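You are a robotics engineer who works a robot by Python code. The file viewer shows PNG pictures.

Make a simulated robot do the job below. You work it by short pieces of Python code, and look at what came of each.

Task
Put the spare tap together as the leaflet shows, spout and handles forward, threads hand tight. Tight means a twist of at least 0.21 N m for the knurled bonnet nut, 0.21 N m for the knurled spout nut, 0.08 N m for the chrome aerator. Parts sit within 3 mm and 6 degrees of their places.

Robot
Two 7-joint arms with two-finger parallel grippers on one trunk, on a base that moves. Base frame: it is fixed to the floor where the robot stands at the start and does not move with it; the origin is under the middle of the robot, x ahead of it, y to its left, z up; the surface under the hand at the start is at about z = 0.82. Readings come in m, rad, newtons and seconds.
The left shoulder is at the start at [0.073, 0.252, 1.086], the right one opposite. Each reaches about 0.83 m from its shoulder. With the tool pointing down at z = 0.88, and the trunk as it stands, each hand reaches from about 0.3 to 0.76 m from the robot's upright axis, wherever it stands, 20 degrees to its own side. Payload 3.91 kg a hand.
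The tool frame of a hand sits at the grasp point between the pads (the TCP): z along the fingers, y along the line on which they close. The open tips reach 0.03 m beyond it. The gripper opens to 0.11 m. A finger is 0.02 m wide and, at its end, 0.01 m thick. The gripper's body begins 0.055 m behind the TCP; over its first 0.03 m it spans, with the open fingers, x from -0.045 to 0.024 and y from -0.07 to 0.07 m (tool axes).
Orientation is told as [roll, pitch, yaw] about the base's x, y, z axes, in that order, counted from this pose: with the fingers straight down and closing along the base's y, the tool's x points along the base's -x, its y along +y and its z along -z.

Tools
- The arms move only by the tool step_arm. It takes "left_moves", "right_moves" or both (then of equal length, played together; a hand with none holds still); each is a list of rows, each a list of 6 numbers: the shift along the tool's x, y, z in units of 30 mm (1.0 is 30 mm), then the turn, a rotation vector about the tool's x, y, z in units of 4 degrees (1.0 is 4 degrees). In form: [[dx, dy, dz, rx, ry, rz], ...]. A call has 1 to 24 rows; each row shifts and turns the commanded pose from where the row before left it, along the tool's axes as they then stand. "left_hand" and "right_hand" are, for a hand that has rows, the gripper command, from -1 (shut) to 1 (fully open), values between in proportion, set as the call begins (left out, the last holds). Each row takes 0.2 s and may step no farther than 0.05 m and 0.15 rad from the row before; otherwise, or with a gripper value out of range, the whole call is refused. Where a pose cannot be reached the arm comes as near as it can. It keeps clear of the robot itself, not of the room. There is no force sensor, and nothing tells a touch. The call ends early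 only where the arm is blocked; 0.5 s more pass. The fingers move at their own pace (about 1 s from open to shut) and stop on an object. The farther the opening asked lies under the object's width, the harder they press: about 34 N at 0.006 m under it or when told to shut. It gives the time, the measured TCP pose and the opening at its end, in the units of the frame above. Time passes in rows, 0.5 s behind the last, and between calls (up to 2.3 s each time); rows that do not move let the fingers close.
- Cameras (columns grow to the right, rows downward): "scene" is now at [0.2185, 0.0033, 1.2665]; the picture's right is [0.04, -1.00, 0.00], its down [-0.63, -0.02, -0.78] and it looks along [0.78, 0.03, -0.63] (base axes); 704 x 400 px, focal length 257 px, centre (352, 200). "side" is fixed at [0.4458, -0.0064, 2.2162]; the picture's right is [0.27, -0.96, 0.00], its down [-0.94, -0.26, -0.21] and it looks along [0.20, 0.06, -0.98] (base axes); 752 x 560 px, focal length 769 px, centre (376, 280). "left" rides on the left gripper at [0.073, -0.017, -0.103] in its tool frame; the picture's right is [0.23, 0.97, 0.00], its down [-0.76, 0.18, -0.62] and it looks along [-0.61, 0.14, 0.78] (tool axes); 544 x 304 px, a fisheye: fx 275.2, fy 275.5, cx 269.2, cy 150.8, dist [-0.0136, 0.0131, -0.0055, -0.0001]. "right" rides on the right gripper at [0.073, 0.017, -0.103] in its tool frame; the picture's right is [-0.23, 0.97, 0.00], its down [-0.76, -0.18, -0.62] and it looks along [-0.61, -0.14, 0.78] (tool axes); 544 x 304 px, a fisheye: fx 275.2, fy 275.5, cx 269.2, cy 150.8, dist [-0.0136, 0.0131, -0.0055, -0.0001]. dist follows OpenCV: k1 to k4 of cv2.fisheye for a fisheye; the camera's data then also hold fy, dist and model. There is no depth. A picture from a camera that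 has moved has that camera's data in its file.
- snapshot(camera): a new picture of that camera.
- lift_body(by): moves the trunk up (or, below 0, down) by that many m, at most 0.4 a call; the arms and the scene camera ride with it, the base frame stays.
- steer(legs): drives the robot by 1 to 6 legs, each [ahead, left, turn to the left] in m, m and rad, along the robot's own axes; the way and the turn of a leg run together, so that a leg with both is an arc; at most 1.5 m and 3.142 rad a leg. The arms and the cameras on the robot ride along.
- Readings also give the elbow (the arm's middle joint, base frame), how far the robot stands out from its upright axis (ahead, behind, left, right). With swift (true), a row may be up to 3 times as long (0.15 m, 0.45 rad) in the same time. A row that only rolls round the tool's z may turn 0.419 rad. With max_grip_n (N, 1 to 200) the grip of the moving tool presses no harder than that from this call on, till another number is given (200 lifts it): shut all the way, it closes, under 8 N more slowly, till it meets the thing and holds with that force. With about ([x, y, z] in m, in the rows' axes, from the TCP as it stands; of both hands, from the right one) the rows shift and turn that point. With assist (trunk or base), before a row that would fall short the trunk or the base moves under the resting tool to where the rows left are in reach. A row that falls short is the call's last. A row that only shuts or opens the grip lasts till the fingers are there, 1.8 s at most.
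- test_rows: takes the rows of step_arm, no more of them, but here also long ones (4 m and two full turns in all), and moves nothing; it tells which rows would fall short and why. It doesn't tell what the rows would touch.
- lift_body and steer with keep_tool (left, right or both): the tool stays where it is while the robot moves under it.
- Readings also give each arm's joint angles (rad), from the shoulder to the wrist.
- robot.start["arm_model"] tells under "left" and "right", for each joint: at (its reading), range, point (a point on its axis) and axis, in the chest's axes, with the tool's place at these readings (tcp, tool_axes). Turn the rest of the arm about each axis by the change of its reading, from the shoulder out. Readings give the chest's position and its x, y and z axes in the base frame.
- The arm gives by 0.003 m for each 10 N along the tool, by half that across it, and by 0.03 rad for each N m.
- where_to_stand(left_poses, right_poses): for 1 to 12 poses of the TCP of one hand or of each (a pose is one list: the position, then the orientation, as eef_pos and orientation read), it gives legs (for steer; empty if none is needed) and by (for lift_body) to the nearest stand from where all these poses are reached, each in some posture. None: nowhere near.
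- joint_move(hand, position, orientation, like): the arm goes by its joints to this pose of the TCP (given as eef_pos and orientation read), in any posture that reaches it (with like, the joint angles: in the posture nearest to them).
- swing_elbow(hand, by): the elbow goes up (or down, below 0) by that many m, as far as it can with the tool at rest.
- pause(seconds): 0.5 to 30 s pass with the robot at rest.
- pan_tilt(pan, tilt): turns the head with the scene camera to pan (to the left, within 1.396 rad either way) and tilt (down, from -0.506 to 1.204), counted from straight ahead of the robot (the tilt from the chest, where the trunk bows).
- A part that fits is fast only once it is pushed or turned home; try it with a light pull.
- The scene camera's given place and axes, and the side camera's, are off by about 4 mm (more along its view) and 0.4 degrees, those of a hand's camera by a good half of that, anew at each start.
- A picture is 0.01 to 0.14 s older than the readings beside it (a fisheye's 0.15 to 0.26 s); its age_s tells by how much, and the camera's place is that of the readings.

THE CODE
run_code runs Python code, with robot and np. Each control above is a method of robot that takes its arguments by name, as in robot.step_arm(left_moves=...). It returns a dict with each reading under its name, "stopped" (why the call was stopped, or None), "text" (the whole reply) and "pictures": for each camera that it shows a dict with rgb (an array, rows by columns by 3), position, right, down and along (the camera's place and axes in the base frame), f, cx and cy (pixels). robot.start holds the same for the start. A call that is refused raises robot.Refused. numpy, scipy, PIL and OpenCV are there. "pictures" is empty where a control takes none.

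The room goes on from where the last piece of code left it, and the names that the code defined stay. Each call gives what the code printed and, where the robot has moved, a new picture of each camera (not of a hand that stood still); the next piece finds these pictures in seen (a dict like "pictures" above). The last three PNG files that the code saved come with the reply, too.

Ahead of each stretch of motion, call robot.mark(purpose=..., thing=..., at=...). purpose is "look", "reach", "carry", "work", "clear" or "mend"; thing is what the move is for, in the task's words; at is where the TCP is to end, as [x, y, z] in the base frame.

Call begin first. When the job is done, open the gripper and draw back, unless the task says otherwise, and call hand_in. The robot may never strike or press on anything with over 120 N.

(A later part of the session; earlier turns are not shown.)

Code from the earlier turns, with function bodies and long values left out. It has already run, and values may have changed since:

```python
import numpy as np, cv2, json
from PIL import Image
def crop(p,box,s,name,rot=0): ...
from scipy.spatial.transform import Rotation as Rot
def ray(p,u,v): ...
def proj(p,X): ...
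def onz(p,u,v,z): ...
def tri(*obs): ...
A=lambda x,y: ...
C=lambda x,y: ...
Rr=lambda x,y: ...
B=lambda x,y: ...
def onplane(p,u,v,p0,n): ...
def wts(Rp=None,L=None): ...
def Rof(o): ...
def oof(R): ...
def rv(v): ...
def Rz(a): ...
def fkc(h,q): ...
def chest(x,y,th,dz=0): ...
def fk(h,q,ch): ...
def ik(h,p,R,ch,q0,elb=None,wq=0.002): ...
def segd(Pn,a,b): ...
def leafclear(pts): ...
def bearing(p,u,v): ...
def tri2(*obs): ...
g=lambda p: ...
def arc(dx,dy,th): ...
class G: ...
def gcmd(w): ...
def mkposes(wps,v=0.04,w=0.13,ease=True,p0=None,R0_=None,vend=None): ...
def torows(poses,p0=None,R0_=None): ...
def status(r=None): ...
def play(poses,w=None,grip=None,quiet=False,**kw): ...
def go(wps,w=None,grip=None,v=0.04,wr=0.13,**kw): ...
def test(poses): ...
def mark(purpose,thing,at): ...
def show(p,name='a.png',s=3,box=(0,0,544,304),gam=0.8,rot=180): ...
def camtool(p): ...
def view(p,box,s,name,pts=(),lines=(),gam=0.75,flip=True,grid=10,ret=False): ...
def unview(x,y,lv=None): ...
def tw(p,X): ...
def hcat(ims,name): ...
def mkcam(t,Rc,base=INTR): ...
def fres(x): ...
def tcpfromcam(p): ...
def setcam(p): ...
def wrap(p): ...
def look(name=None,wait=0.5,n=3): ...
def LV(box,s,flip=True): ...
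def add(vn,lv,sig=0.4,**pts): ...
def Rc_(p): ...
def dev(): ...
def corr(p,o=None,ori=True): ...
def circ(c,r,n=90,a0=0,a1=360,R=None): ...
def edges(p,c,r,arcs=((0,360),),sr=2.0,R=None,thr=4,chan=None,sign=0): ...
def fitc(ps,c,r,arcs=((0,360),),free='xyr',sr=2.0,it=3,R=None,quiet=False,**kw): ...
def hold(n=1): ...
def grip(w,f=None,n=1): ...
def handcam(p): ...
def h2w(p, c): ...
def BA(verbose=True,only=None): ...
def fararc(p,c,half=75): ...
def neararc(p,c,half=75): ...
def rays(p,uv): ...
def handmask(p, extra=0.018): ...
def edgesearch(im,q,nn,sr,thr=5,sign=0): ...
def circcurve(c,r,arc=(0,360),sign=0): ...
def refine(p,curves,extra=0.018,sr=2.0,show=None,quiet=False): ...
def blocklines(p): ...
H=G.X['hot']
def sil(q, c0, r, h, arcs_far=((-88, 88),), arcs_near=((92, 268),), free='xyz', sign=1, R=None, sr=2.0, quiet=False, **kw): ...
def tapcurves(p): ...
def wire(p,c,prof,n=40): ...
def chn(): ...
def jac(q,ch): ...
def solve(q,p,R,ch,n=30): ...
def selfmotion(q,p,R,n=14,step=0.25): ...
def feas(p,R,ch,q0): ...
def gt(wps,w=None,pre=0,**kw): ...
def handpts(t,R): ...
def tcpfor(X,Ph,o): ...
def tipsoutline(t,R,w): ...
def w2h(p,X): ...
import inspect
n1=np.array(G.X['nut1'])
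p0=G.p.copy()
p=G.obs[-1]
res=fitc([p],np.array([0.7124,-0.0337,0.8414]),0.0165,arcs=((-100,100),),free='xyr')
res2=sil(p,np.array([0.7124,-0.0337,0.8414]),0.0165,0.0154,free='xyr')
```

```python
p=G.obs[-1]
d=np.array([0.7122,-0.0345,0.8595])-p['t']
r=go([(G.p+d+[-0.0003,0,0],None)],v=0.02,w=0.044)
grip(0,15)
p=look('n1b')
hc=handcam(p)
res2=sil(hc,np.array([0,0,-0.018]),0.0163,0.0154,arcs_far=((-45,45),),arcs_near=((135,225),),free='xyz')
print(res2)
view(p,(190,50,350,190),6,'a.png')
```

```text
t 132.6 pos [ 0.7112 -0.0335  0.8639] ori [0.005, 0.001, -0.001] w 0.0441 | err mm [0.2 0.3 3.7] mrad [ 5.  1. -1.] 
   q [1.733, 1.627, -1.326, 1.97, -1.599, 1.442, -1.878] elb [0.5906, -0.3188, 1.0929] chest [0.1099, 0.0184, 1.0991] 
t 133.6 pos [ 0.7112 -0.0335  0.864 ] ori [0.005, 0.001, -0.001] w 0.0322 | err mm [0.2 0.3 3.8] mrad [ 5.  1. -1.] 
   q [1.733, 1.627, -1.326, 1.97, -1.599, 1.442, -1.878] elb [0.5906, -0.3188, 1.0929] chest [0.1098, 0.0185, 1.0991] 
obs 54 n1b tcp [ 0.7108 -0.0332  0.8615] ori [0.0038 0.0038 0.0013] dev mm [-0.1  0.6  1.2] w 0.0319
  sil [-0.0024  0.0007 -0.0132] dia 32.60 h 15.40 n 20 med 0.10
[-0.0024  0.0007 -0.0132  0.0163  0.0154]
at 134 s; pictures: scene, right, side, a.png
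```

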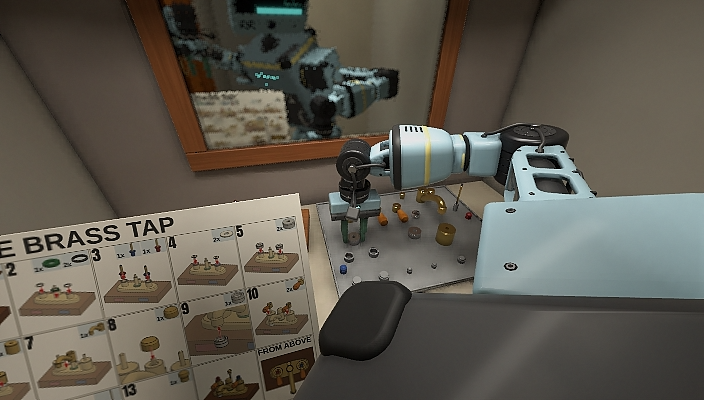

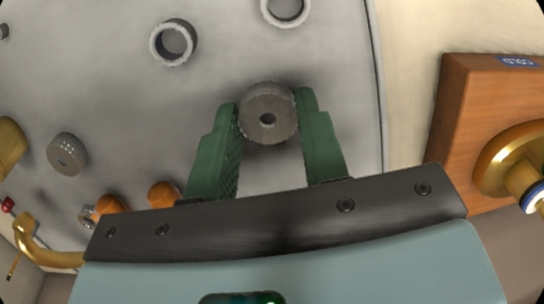

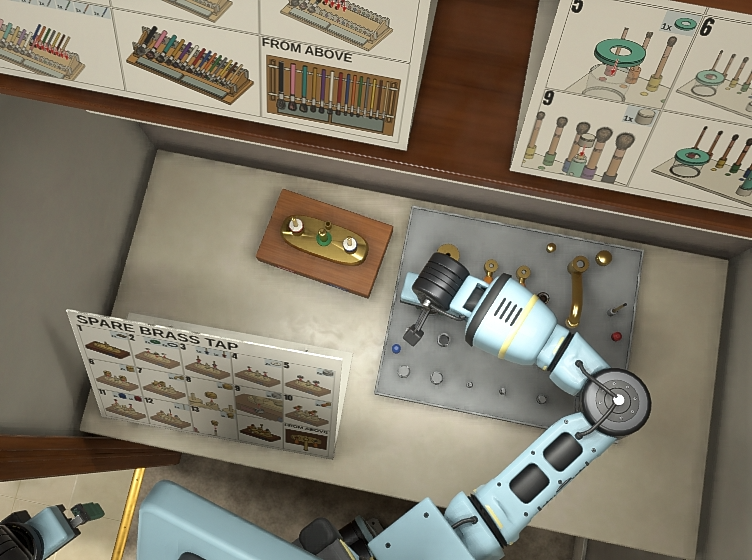

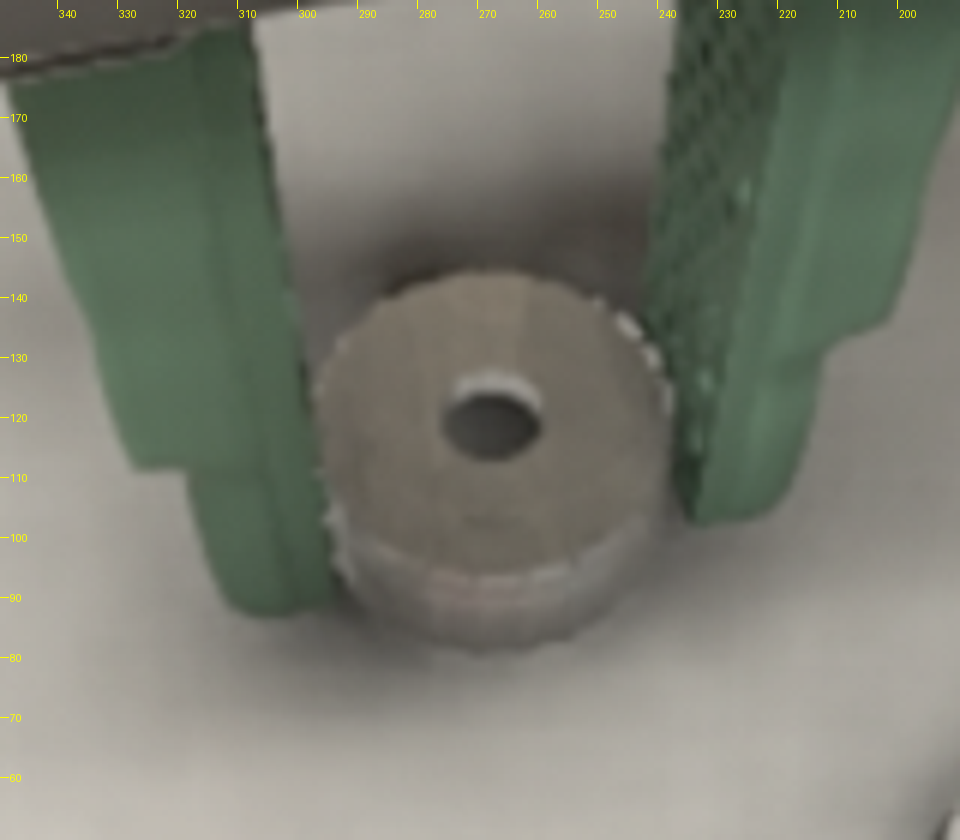

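```python
p=G.obs[-1]; hc=handcam(p)
for z in (-0.021,-0.020,-0.019,-0.018):
    a=onz(hc,267.5,120.1,z); 
    l=onz(hc,275.8,119.5,z); r_=onz(hc,259.4,119.5,z); f=onz(hc,267.5,127.4,z); n=onz(hc,267.5,112.8,z)
    print(z,np.round(a*1000,1),np.round(np.linalg.norm(l-r_)*1000,2),np.round(np.linalg.norm(f-n)*1000,2), np.round((f+n)/2*1000,1),
      'outer',np.round(onz(hc,267.5,144.3,z)*1000,1),np.round(onz(hc,267.5,93.8,z)*1000,1),'bottom',np.round(onz(hc,267.5,80.8,z-0.015)*1000,1), np.round(onz(hc,297.2,120,z)*1000,1))
view(p,(190,50,350,190),6,'a.png',lines=wire(hc,np.array([0.0009,0.0002,-0.020]),[(0,0.0046),(0,0.016),(-0.015,0.0163)]))
```

```text
-0.021 [  1.4  -0.3 -21. ] 8.9 9.41 [  1.5  -0.3 -21. ] outer [ 17.5  -4.1 -21. ] [-14.2   3.4 -21. ] bottom [-14.8   3.5 -36. ] [  5.   15.5 -21. ]
-0.02 [  0.8  -0.1 -20. ] 8.83 9.33 [  0.9  -0.1 -20. ] outer [ 16.8  -3.9 -20. ] [-14.7   3.5 -20. ] bottom [-15.2   3.6 -35. ] [  4.3  15.5 -20. ]
-0.019 [  0.2   0.  -19. ] 8.76 9.26 [  0.2   0.  -19. ] outer [ 16.   -3.7 -19. ] [-15.2   3.7 -19. ] bottom [-15.7   3.7 -34. ] [  3.7  15.6 -19. ]
-0.018 [ -0.5   0.2 -18. ] 8.69 9.19 [ -0.4   0.2 -18. ] outer [ 15.3  -3.5 -18. ] [-15.7   3.8 -18. ] bottom [-16.1   3.8 -33. ] [  3.   15.6 -18. ]
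at 134 s; pictures: a.png
```

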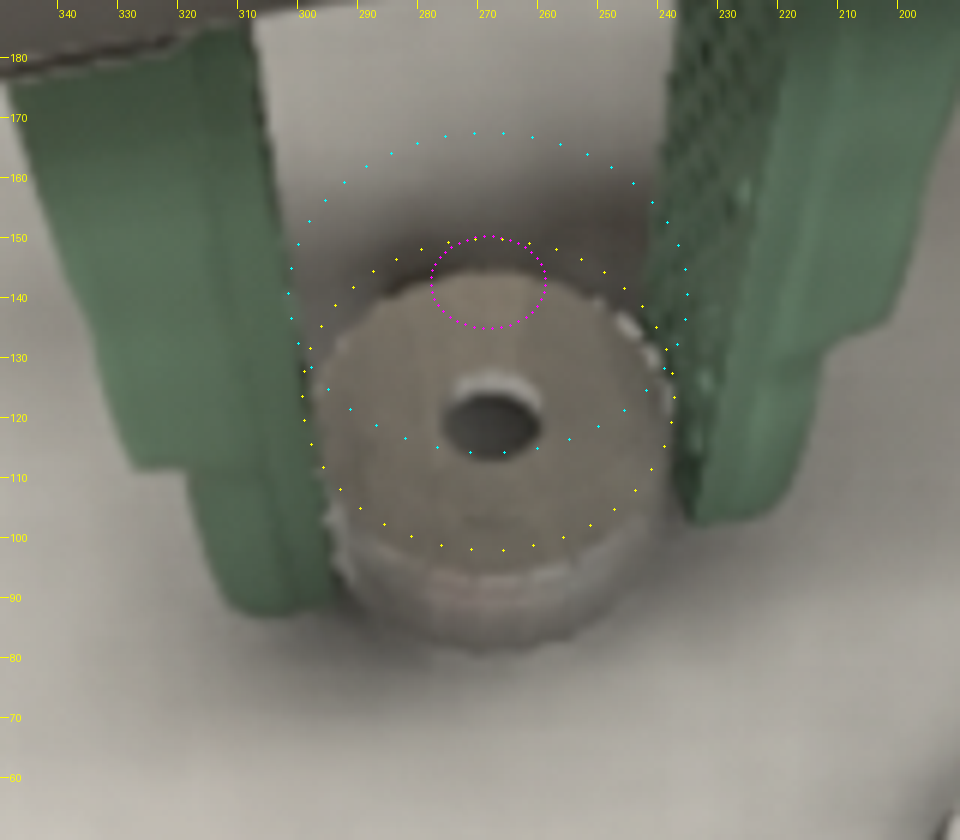

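```python
cn=np.array([0.0006,0.0,-0.0197])
p0=G.p.copy()
Y0=0.95
tg=tcpfor(np.array([H[0],H[1],0.9375+0.003+0.003]),cn,[0,0,Y0]); print(tg)
wps=[(p0+[0,0,0.04],None),(np.array([0.728,0.04,0.975]),[0,0,0.25]),(np.array([0.765,0.19,0.995]),[0,0,0.8]),(np.array([tg[0],tg[1],0.982]),[0,0,Y0])]
ps=mkposes(wps,0.04,0.13)
print(len(ps))
t=test(ps+[(np.array([tg[0],tg[1],0.92]),Rof([0,0,Y0]))]+[(np.array([tg[0],tg[1],0.92]),Rof([0,0,y])) for y in (0,-1,-2.1)])
print(t if isinstance(t,str) else t['text'] if t else t)
```

```text
[0.7774 0.2353 0.9632]
11
every row is in reach
None
at 134 s; pictures: scene, side
```

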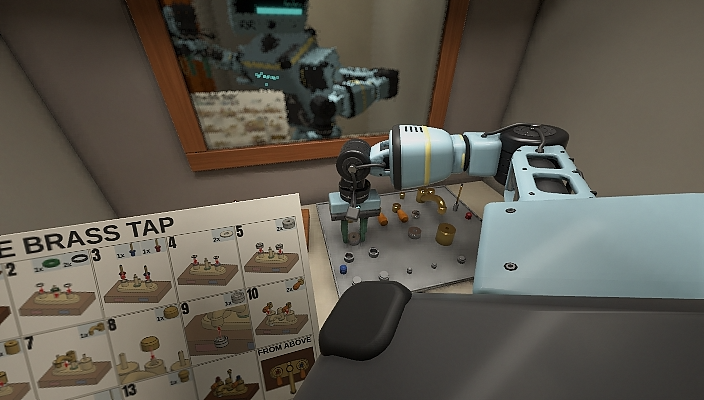

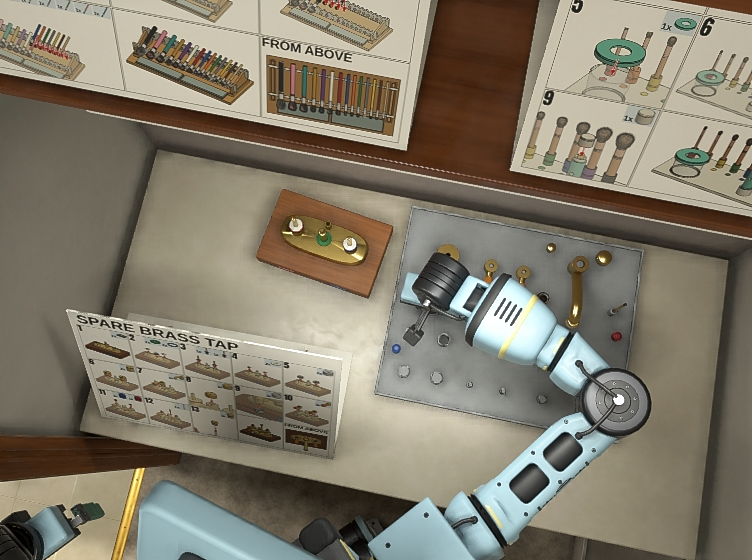

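```python
mark('carry','bonnet nut',[tg[0],tg[1],0.925])
wps=[(p0+[0,0,0.04],None),(np.array([0.728,0.04,0.975]),[0,0,0.25]),(np.array([0.765,0.195,0.995]),[0,0,0.8]),(np.array([tg[0],tg[1]+0.0005,0.985]),[0,0,Y0]),(np.array([tg[0],tg[1]+0.0005,0.9635]),[0,0,Y0])]
r=gt(wps)
p=look('n1c')
refine(p,tapcurves(p),extra=0.02)
print(p['t'],p['tr'])
hc=handcam(p)
view(p,(190,50,350,190),6,'a.png',lines=wire(p,np.array([H[0],H[1],0]),[(0.9375,0.0037),(0.8983,0.0105),(0.8697,0.0125)]))
```

```text
t 137.0 pos [0.7788 0.2332 0.9634] ori [-0.005, 0.002, 0.946] w 0.0319 | err mm [ 1.4 -2.6 -0.1] mrad [-5. -3. -4.] 
   q [2.091, 0.735, -1.299, 1.037, -1.719, 1.792, -2.89] elb [0.6395, -0.0316, 1.092] chest [0.1107, 0.0187, 1.0983] 
obs 55 n1c tcp [0.7785 0.2341 0.9637] ori [-0.0032  0.0016  0.9446] dev mm [ 1.1 -1.8  0.2] w 0.0319
  refine [ 0.6 -0.1 -1.2  0.5  0.3 -0.8] n 83 med 0.14 bias [(0, 14, 0.01), (1, 28, 0.15), (3, 10, 0.3), (4, 11, 0.06), (6, 20, -0.11)]
[0.7785 0.2341 0.9637] [0.7792 0.234  0.9625]
at 137 s; pictures: scene, right, side, a.png
```

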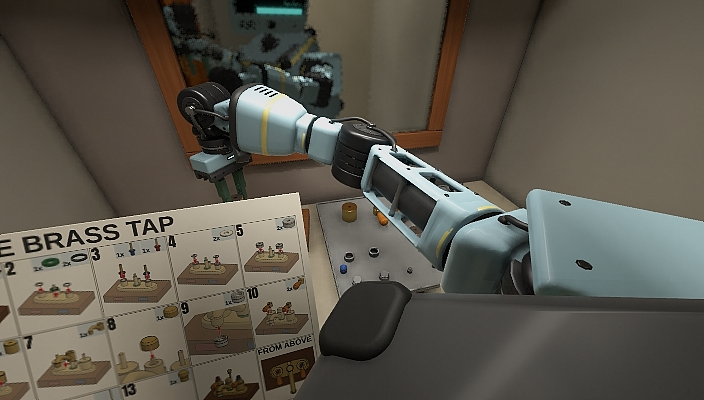

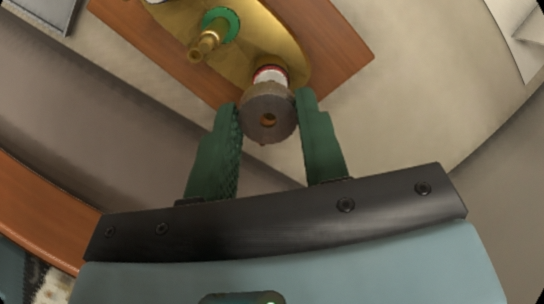

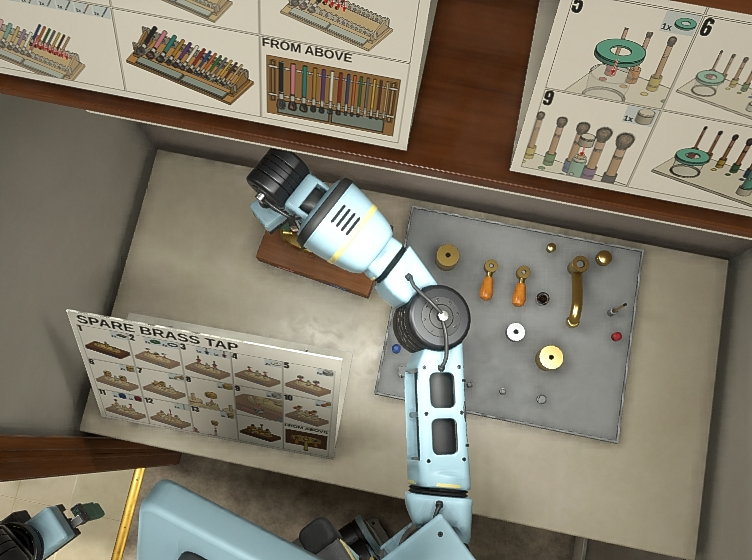

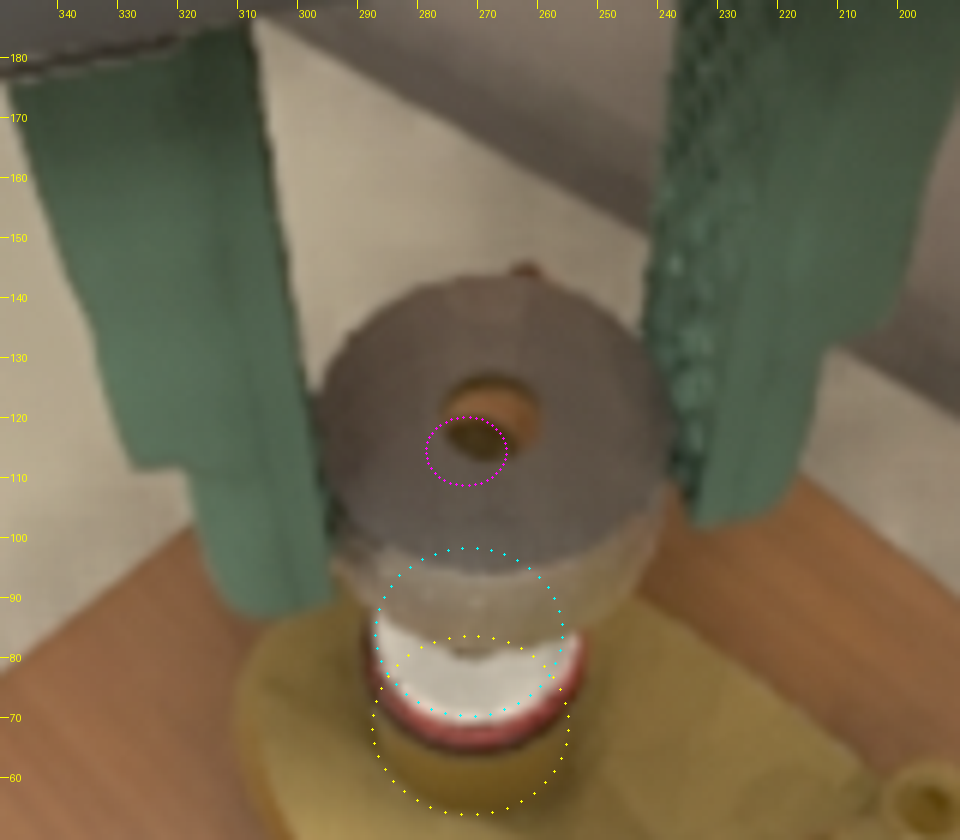

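```python
p0=G.p.copy()
r=go([(p0+[-0.0018,0.0014,-0.001],None),(p0+[-0.0018,0.0014,-0.009],None)],v=0.005)
p=look('n1d')
refine(p,tapcurves(p),extra=0.02)
print(p['t'],p['tr'])
view(p,(190,50,350,190),6,'a.png',lines=wire(p,np.array([H[0],H[1],0]),[(0.9375,0.0037),(0.8983,0.0105),(0.8697,0.0125)]))
```

```text
t 138.7 pos [0.7761 0.2351 0.9568] ori [-0.003, 0.002, 0.945] w 0.0319 | err mm [ 0.5 -2.1  2.3] mrad [-3. -1. -5.] 
   q [2.077, 0.737, -1.299, 1.047, -1.721, 1.78, -2.88] elb [0.6437, -0.0352, 1.0874] chest [0.1107, 0.0186, 1.0983] 
obs 56 n1d tcp [0.7769 0.2357 0.9555] ori [-0.0052  0.0017  0.9444] dev mm [ 1.3 -1.5  1. ] w 0.0319
  refine [ 0.4 -0.2 -1.1  0.8  0.8 -1. ] n 86 med 0.17 bias [(0, 15, -0.03), (1, 29, 0.13), (2, 1, -0.07), (3, 11, 0.21), (4, 11, -0.05), (6, 19, -0.16)]
[0.7769 0.2357 0.9555] [0.7773 0.2355 0.9543]
at 139 s; pictures: scene, right, side, a.png
```

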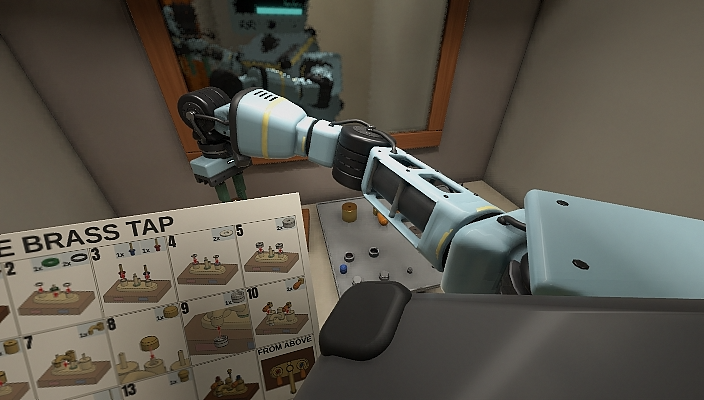

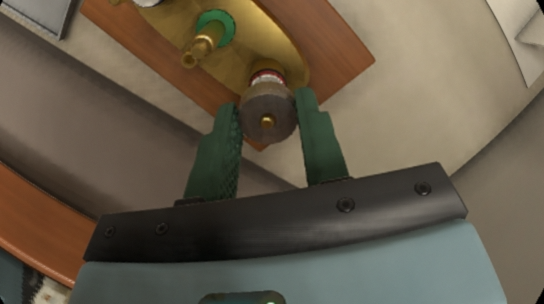

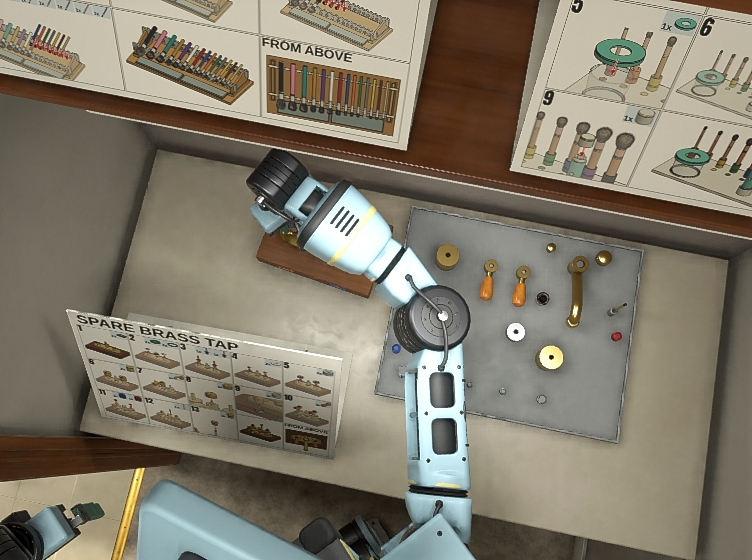

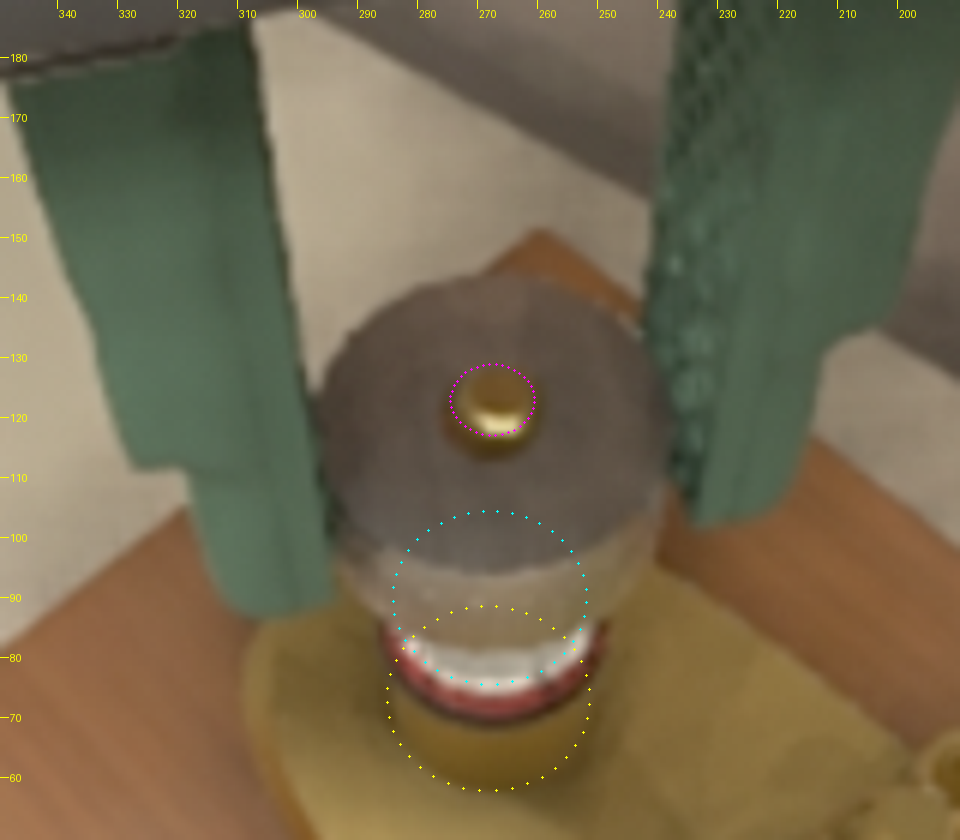

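```python
p0=G.p.copy()
r=go([(p0+[0,0,-0.019],None),(p0+[0,0,-0.027],None)],v=0.009)
p=look('n1e')
refine(p,tapcurves(p),extra=0.02)
print(G.p,p['t'],p['tr'])
view(p,(190,50,350,190),6,'a.png',lines=wire(p,np.array([H[0],H[1],0]),[(0.9375,0.0037),(0.8697,0.0125)]))
```

```text
t 140.4 pos [0.7765 0.2363 0.9289] ori [-0.004, 0.001, 0.946] w 0.0322 | err mm [ 0.9 -0.9  1.4] mrad [-3. -3. -4.] 
   q [2.028, 0.747, -1.306, 1.065, -1.728, 1.731, -2.875] elb [0.6434, -0.039, 1.0776] chest [0.1109, 0.0187, 1.0982] 
obs 57 n1e tcp [0.7777 0.2359 0.9273] ori [-0.0022 -0.0076  0.9433] dev mm [ 2.1 -1.3 -0.2] w 0.0319
  refine [-0.1 -1.3 -0.9 -1.9  0.6  1.8] n 92 med 0.15 bias [(0, 25, 0.07), (1, 29, 0.1), (2, 2, 0.13), (3, 12, -0.14), (4, 7, -0.1), (6, 17, -0.12)]
[0.7756 0.2372 0.9275] [0.7777 0.2359 0.9273] [0.7776 0.2346 0.9264]
at 141 s; pictures: scene, right, side, a.png
```

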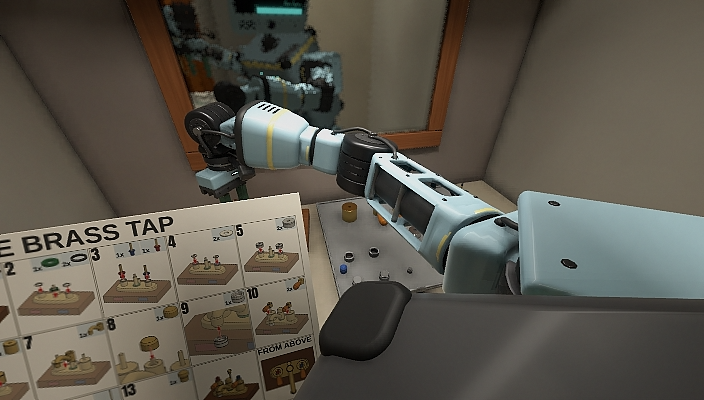

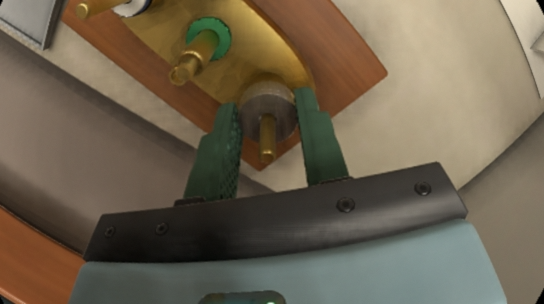

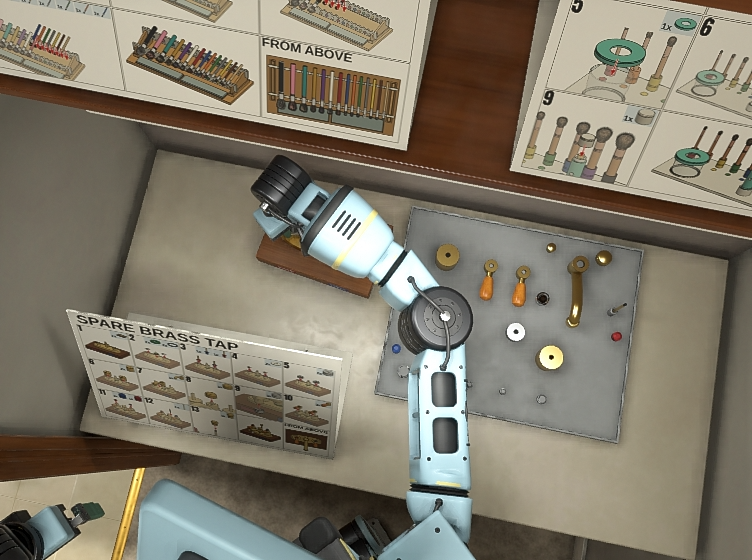

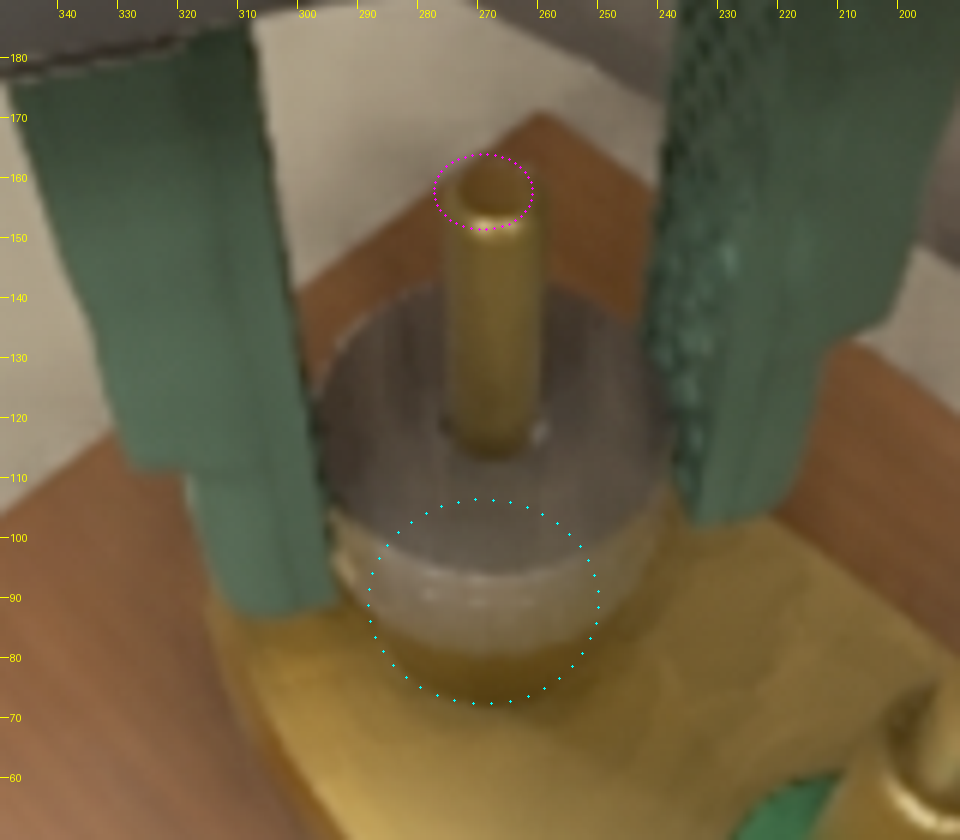

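```python
p0=G.p.copy()
r=go([(p0+[0,0,-0.005],None)],v=0.005)
p=look('n1f')
refine(p,tapcurves(p),extra=0.02)
print(G.p,p['t'],p['tr'])
view(p,(190,50,350,190),6,'a.png',lines=wire(p,np.array([H[0],H[1],0]),[(0.9375,0.0037),(0.8697,0.0125)]))
```

```text
t 141.5 pos [0.7763 0.236  0.9288] ori [-0.002, -0.008, 0.941] w 0.0319 | err mm [ 0.7 -1.2  6.3] mrad [ 5. -6. -9.] 
   q [2.025, 0.754, -1.302, 1.079, -1.73, 1.721, -2.868] elb [0.6444, -0.0407, 1.0747] chest [0.1105, 0.0183, 1.0984] 
obs 58 n1f tcp [0.7774 0.2368 0.9282] ori [-0.0005 -0.0113  0.9437] dev mm [ 1.8 -0.4  5.7] w 0.0319
  refine [ 0.1 -0.3 -1.4  0.3  0.2 -1. ] n 57 med 0.19 bias [(1, 28, 0.06), (2, 2, 0.12), (3, 11, 0.45), (4, 4, 0.43), (6, 12, 0.17)]
[0.7756 0.2372 0.9225] [0.7774 0.2368 0.9282] [0.7775 0.2366 0.9269]
at 142 s; pictures: scene, side, a.png
```

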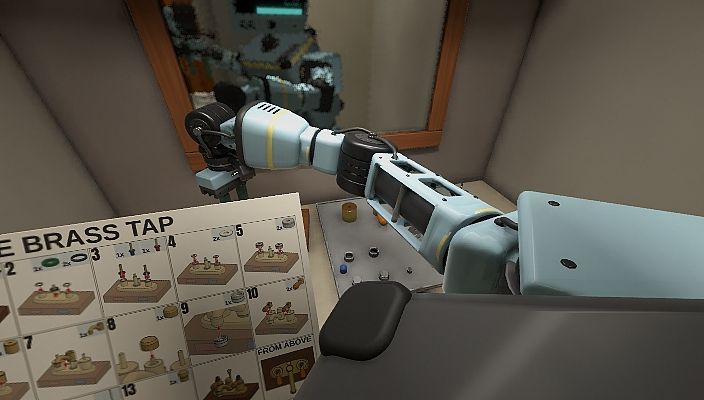

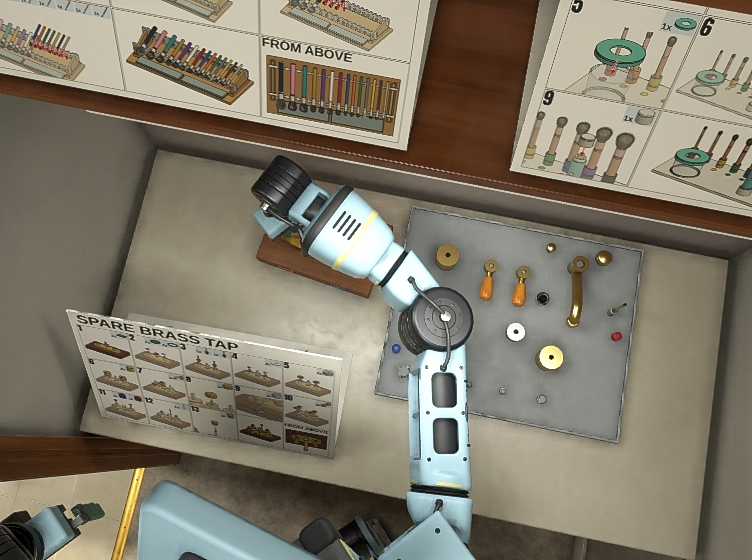

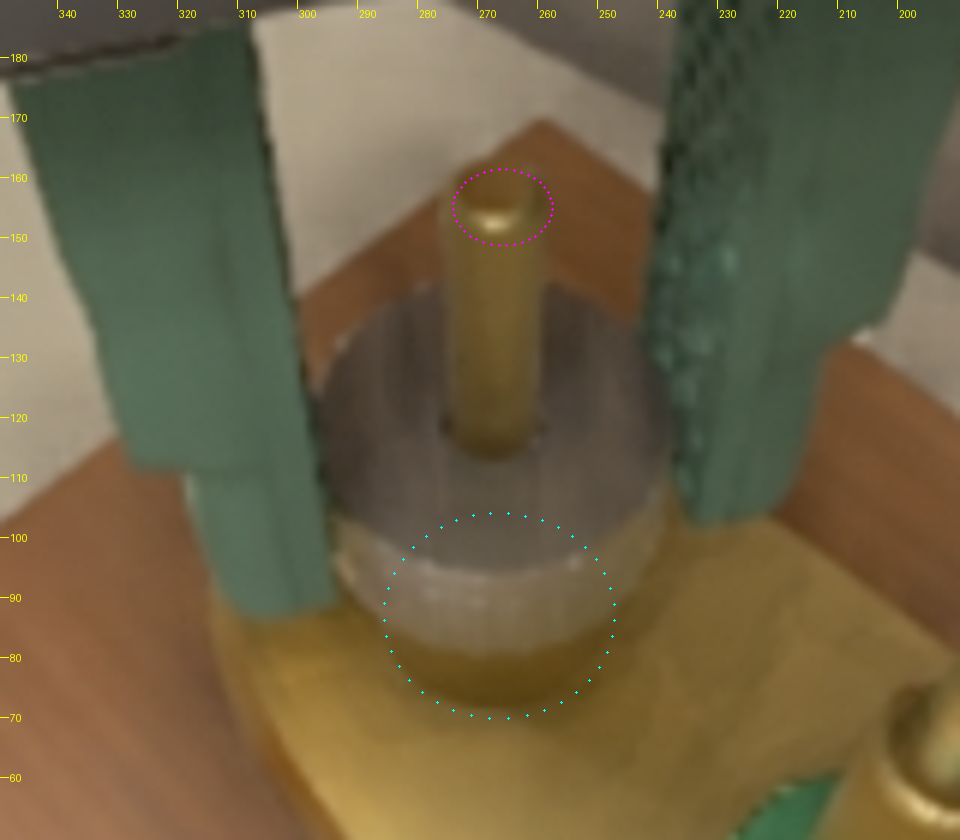

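```python
def roll(a,step=0.3,w=None,quiet=False,**kw):
    # a>0: clockwise seen from above (about tool +z)
    n=int(np.ceil(abs(a)/step-1e-9))
    rows=[[0,0,0,0,0,float(np.degrees(a/n)/4)] for _ in range(n)]
    args=dict(right_moves=rows,**kw)
    if w is not None: args['right_hand']=gcmd(w)
    r=robot.step_arm(**args)
    G.r=r
    G.R=G.R@Rot.from_rotvec([0,0,a]).as_matrix()
    if r['stopped']: print('STOPPED',r['stopped'],r['text'][:600])
    if not quiet: status()
    return r
print(gcmd(0.0),gcmd(0.055))
mark('work','bonnet nut',list(G.p))
r=roll(1.75,0.25)
p=look('n1g')
refine(p,tapcurves(p),extra=0.02)
print(G.p,p['t'],p['tr'])
view(p,(190,50,350,190),6,'a.png',lines=wire(p,np.array([H[0],H[1],0]),[(0.9375,0.0037),(0.8697,0.0125)]))
```

```text
-1.0 0.0
t 143.9 pos [0.7772 0.2353 0.9271] ori [0.009, 0.003, -0.796] w 0.0319 | err mm [ 1.6 -1.9  4.6] mrad [ 8. -4.  4.] 
   q [1.986, 0.744, -1.225, 1.075, -1.778, 1.751, -1.134] elb [0.6413, -0.0396, 1.0623] chest [0.1105, 0.0186, 1.0983] 
obs 59 n1g tcp [0.7771 0.2353 0.9269] ori [ 0.0093  0.0012 -0.7954] dev mm [ 1.5 -1.9  4.4] w 0.0319
  refine [ 0.3  0.8 -1.   0.5 -0.3 -0.7] n 70 med 0.1 bias [(0, 13, 0.09), (1, 14, 0.0), (2, 34, 0.03), (3, 9, 0.16)]
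[0.7756 0.2372 0.9225] [0.7771 0.2353 0.9269] [0.7773 0.2361 0.9259]
at 144 s; pictures: scene, right, side, a.png
```

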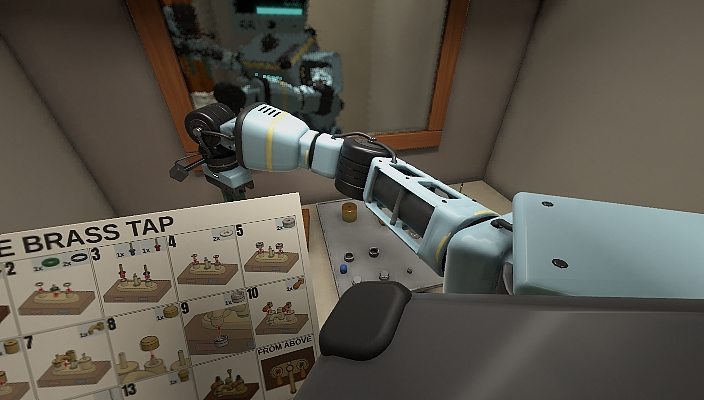

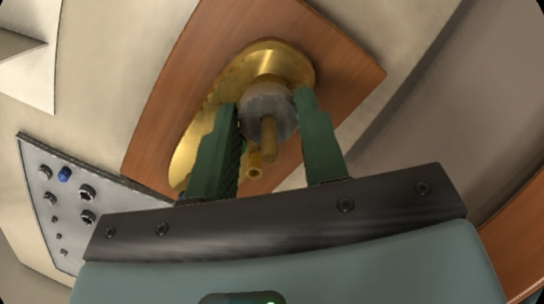

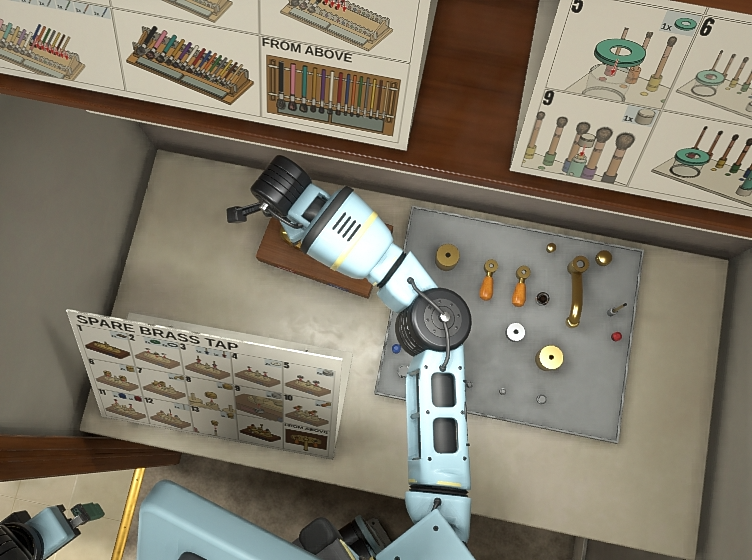

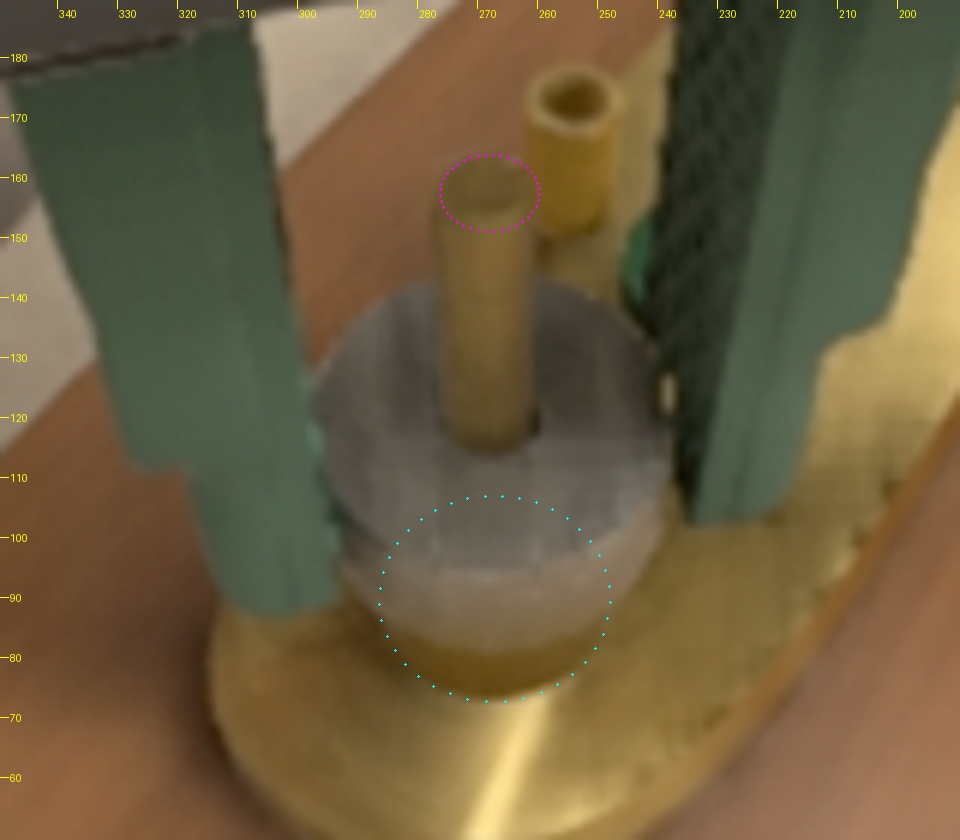

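```python
r=roll(1.35,0.3)
p=look('n1h')
refine(p,tapcurves(p),extra=0.02)
print(G.p,p['t'],p['tr'])
view(p,(190,50,350,190),6,'a.png',lines=wire(p,np.array([H[0],H[1],0]),[(0.9375,0.0037),(0.8697,0.0125)]))
```

```text
t 145.7 pos [0.7768 0.2364 0.9278] ori [0.001, 0.007, -2.143] w 0.0319 | err mm [ 1.2 -0.8  5.3] mrad [ 5. -5.  7.] 
   q [1.99, 0.74, -1.216, 1.07, -1.785, 1.761, 0.209] elb [0.641, -0.0387, 1.0633] chest [0.1088, 0.018, 1.0943] 
obs 60 n1h tcp [0.7772 0.2371 0.9261] ori [ 0.0016  0.0061 -2.144 ] dev mm [ 1.6 -0.1  3.6] w 0.0318
  refine [ 0.4 -0.4 -0.4  0.  -0.4  0.1] n 42 med 0.28 bias [(0, 29, 0.03), (2, 5, 0.88), (3, 8, -0.17)]
[0.7756 0.2372 0.9225] [0.7772 0.2371 0.9261] [0.7776 0.2367 0.9258]
at 146 s; pictures: scene, right, side, a.png
```

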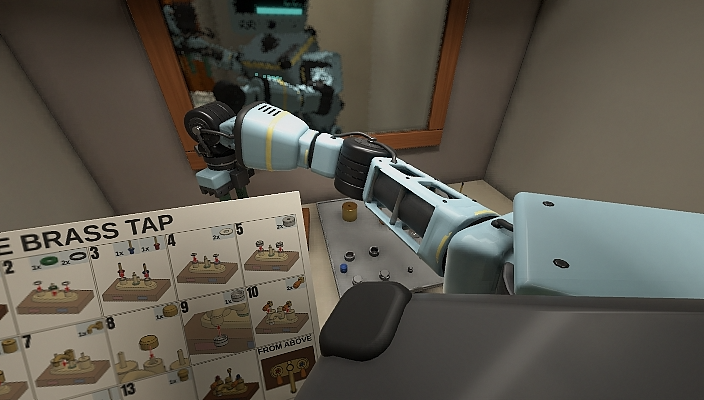

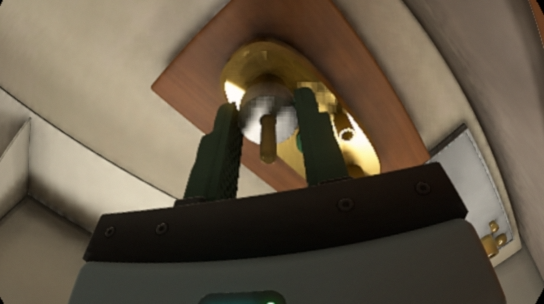

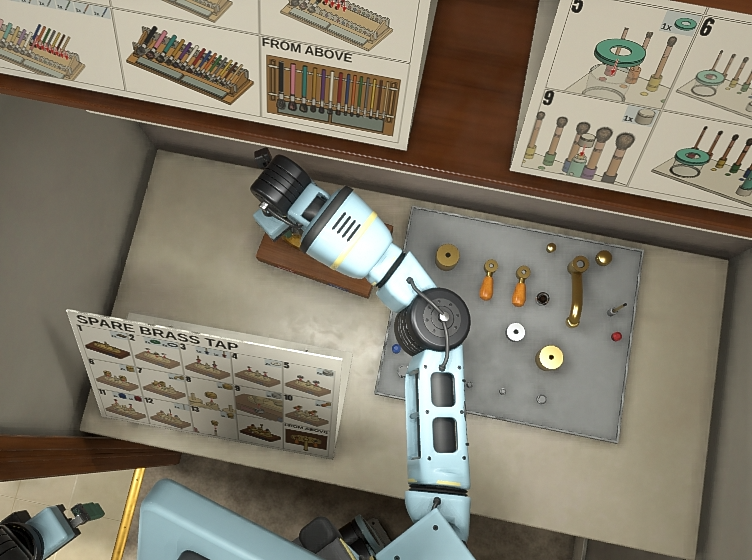

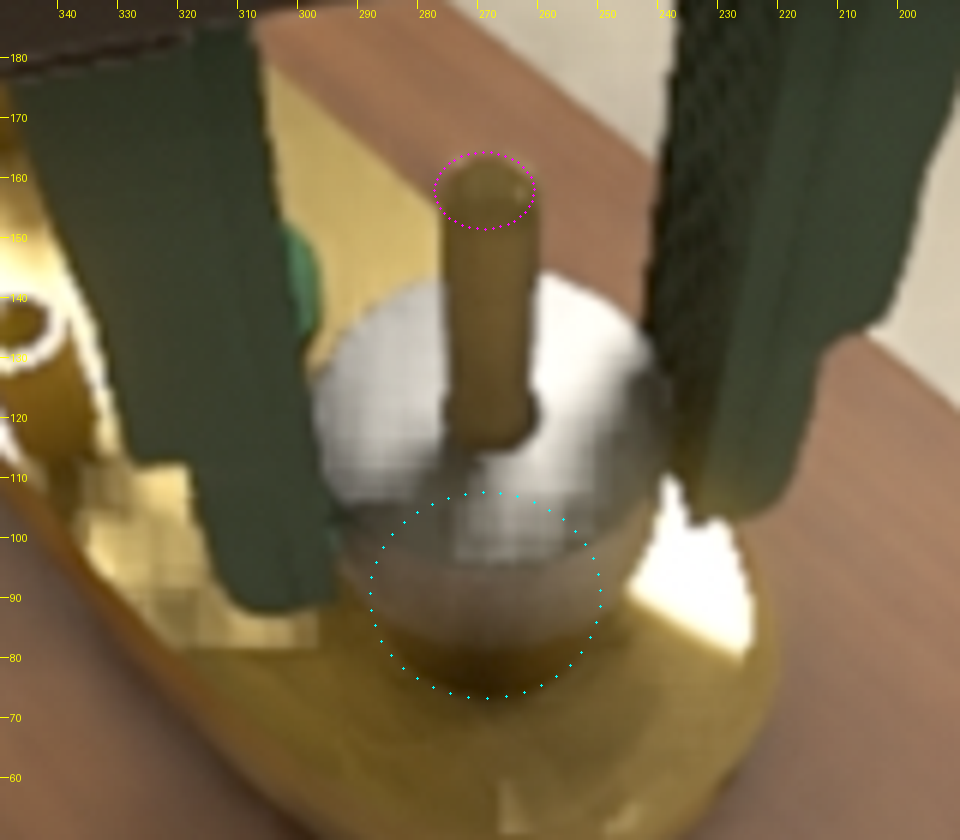

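```python
ims=[view(G.obs[i],(250,70,286,172),9,'x.png',ret=True,grid=5) for i in (57,58,59,60)]
hcat(ims,'a.png')
```

```text
at 146 s; pictures: a.png
```

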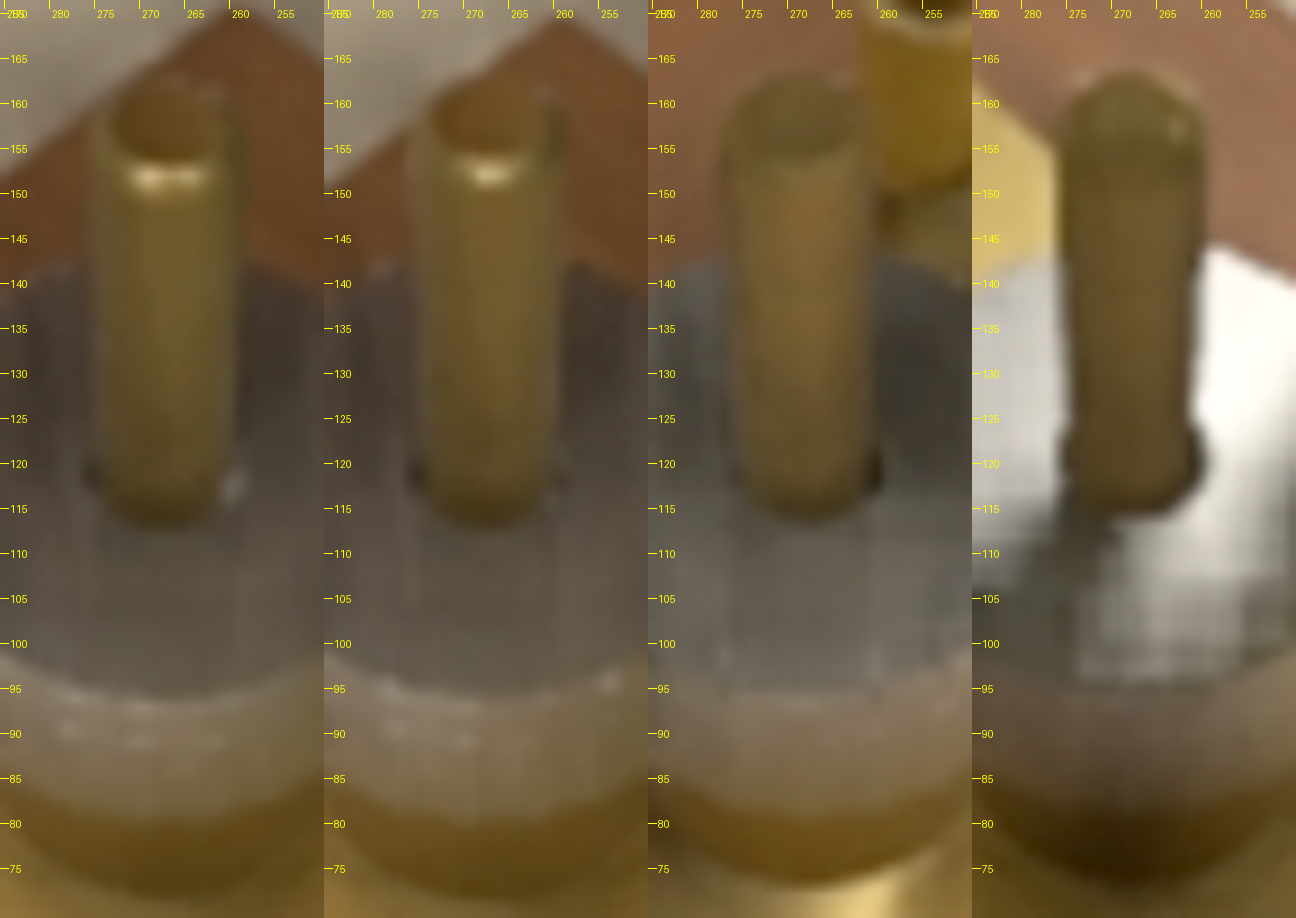

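```python
print([(i,o.get('name')) for i,o in enumerate(G.obs)])
print(G.obs[0].keys())
sc0=robot.start['pictures']['scene']['rgb']
Image.fromarray(sc0).resize((1408,800),Image.LANCZOS).save('a.png')
s=robot.snapshot(camera='scene')['pictures']['scene']['rgb']
Image.fromarray(s[200:400,90:330]).resize((1200,1000),Image.LANCZOS).save('b.png')
import os; print(os.listdir('.'))
```

```text
[(0, 'start after turn'), (1, 'above green'), (2, 'pre green'), (3, 'pre green settled'), (4, 'green low'), (5, 'green gripped'), (6, 'green en route'), (7, 'green over post'), (8, 'green on post'), (9, 'green seated'), (10, 'pre blk1'), (11, 'blk1 low'), (12, 'blk1 over hot'), (13, 'blk1 at lip'), (14, 'blk1 seated'), (15, 'blk1 released'), (16, 'blk1 pinched'), (17, 'blk1 shifted'), (18, 'blk1 released2'), (19, 'blk2 low'), (20, 'blk2 gripped'), (21, 'blk2 over cold'), (22, 'blk2 down'), (23, 'blk2 centred'), (24, 'blk2 released'), (25, 'red low'), (26, 'red gripped'), (27, 'red over hot'), (28, 'red entering'), (29, 'red home'), (30, 'blue low'), (31, 'blue over cold'), (32, 'blue entering'), (33, 'blue home'), (34, 'after restand'), (35, 'pre wash1'), (36, 'wash1 gripped'), (37, 'wash1 lifted'), (38, 'wash1 over hot'), (39, 'wash1 threaded'), (40, 'wash1 placed'), (41, 'pre wash2'), (42, 'wash2 low'), (43, 'wash2 pinched'), (44, 'wash2 dragged'), (45, 'wash2 clear'), (46, 'wash2 upright'), (47, 'wash2 gripped'), (48, 'wash2 lifted'), (49, 'wash2 over cold'), (50, 'w2a'), (51, 'w2b'), (52, 'w2c'), (53, 'n1a'), (54, 'n1b'), (55, 'n1c'), (56, 'n1d'), (57, 'n1e'), (58, 'n1f'), (59, 'n1g'), (60, 'n1h')]
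dict_keys(['position', 'right', 'down', 'along', 'f', 'cx', 'cy', 'fy', 'dist', 'model', 'age_s', 'rgb', 'tcp', 'R', 'w', 'name', 'cp', 'cR', 't', 'Rn'])
['now.json', '.link', '.new', 'a.png', '.mark', 'c.png', '.shown', 'printed.txt', 'pics', 'b.png']
at 146 s; pictures: a.png, b.png
```

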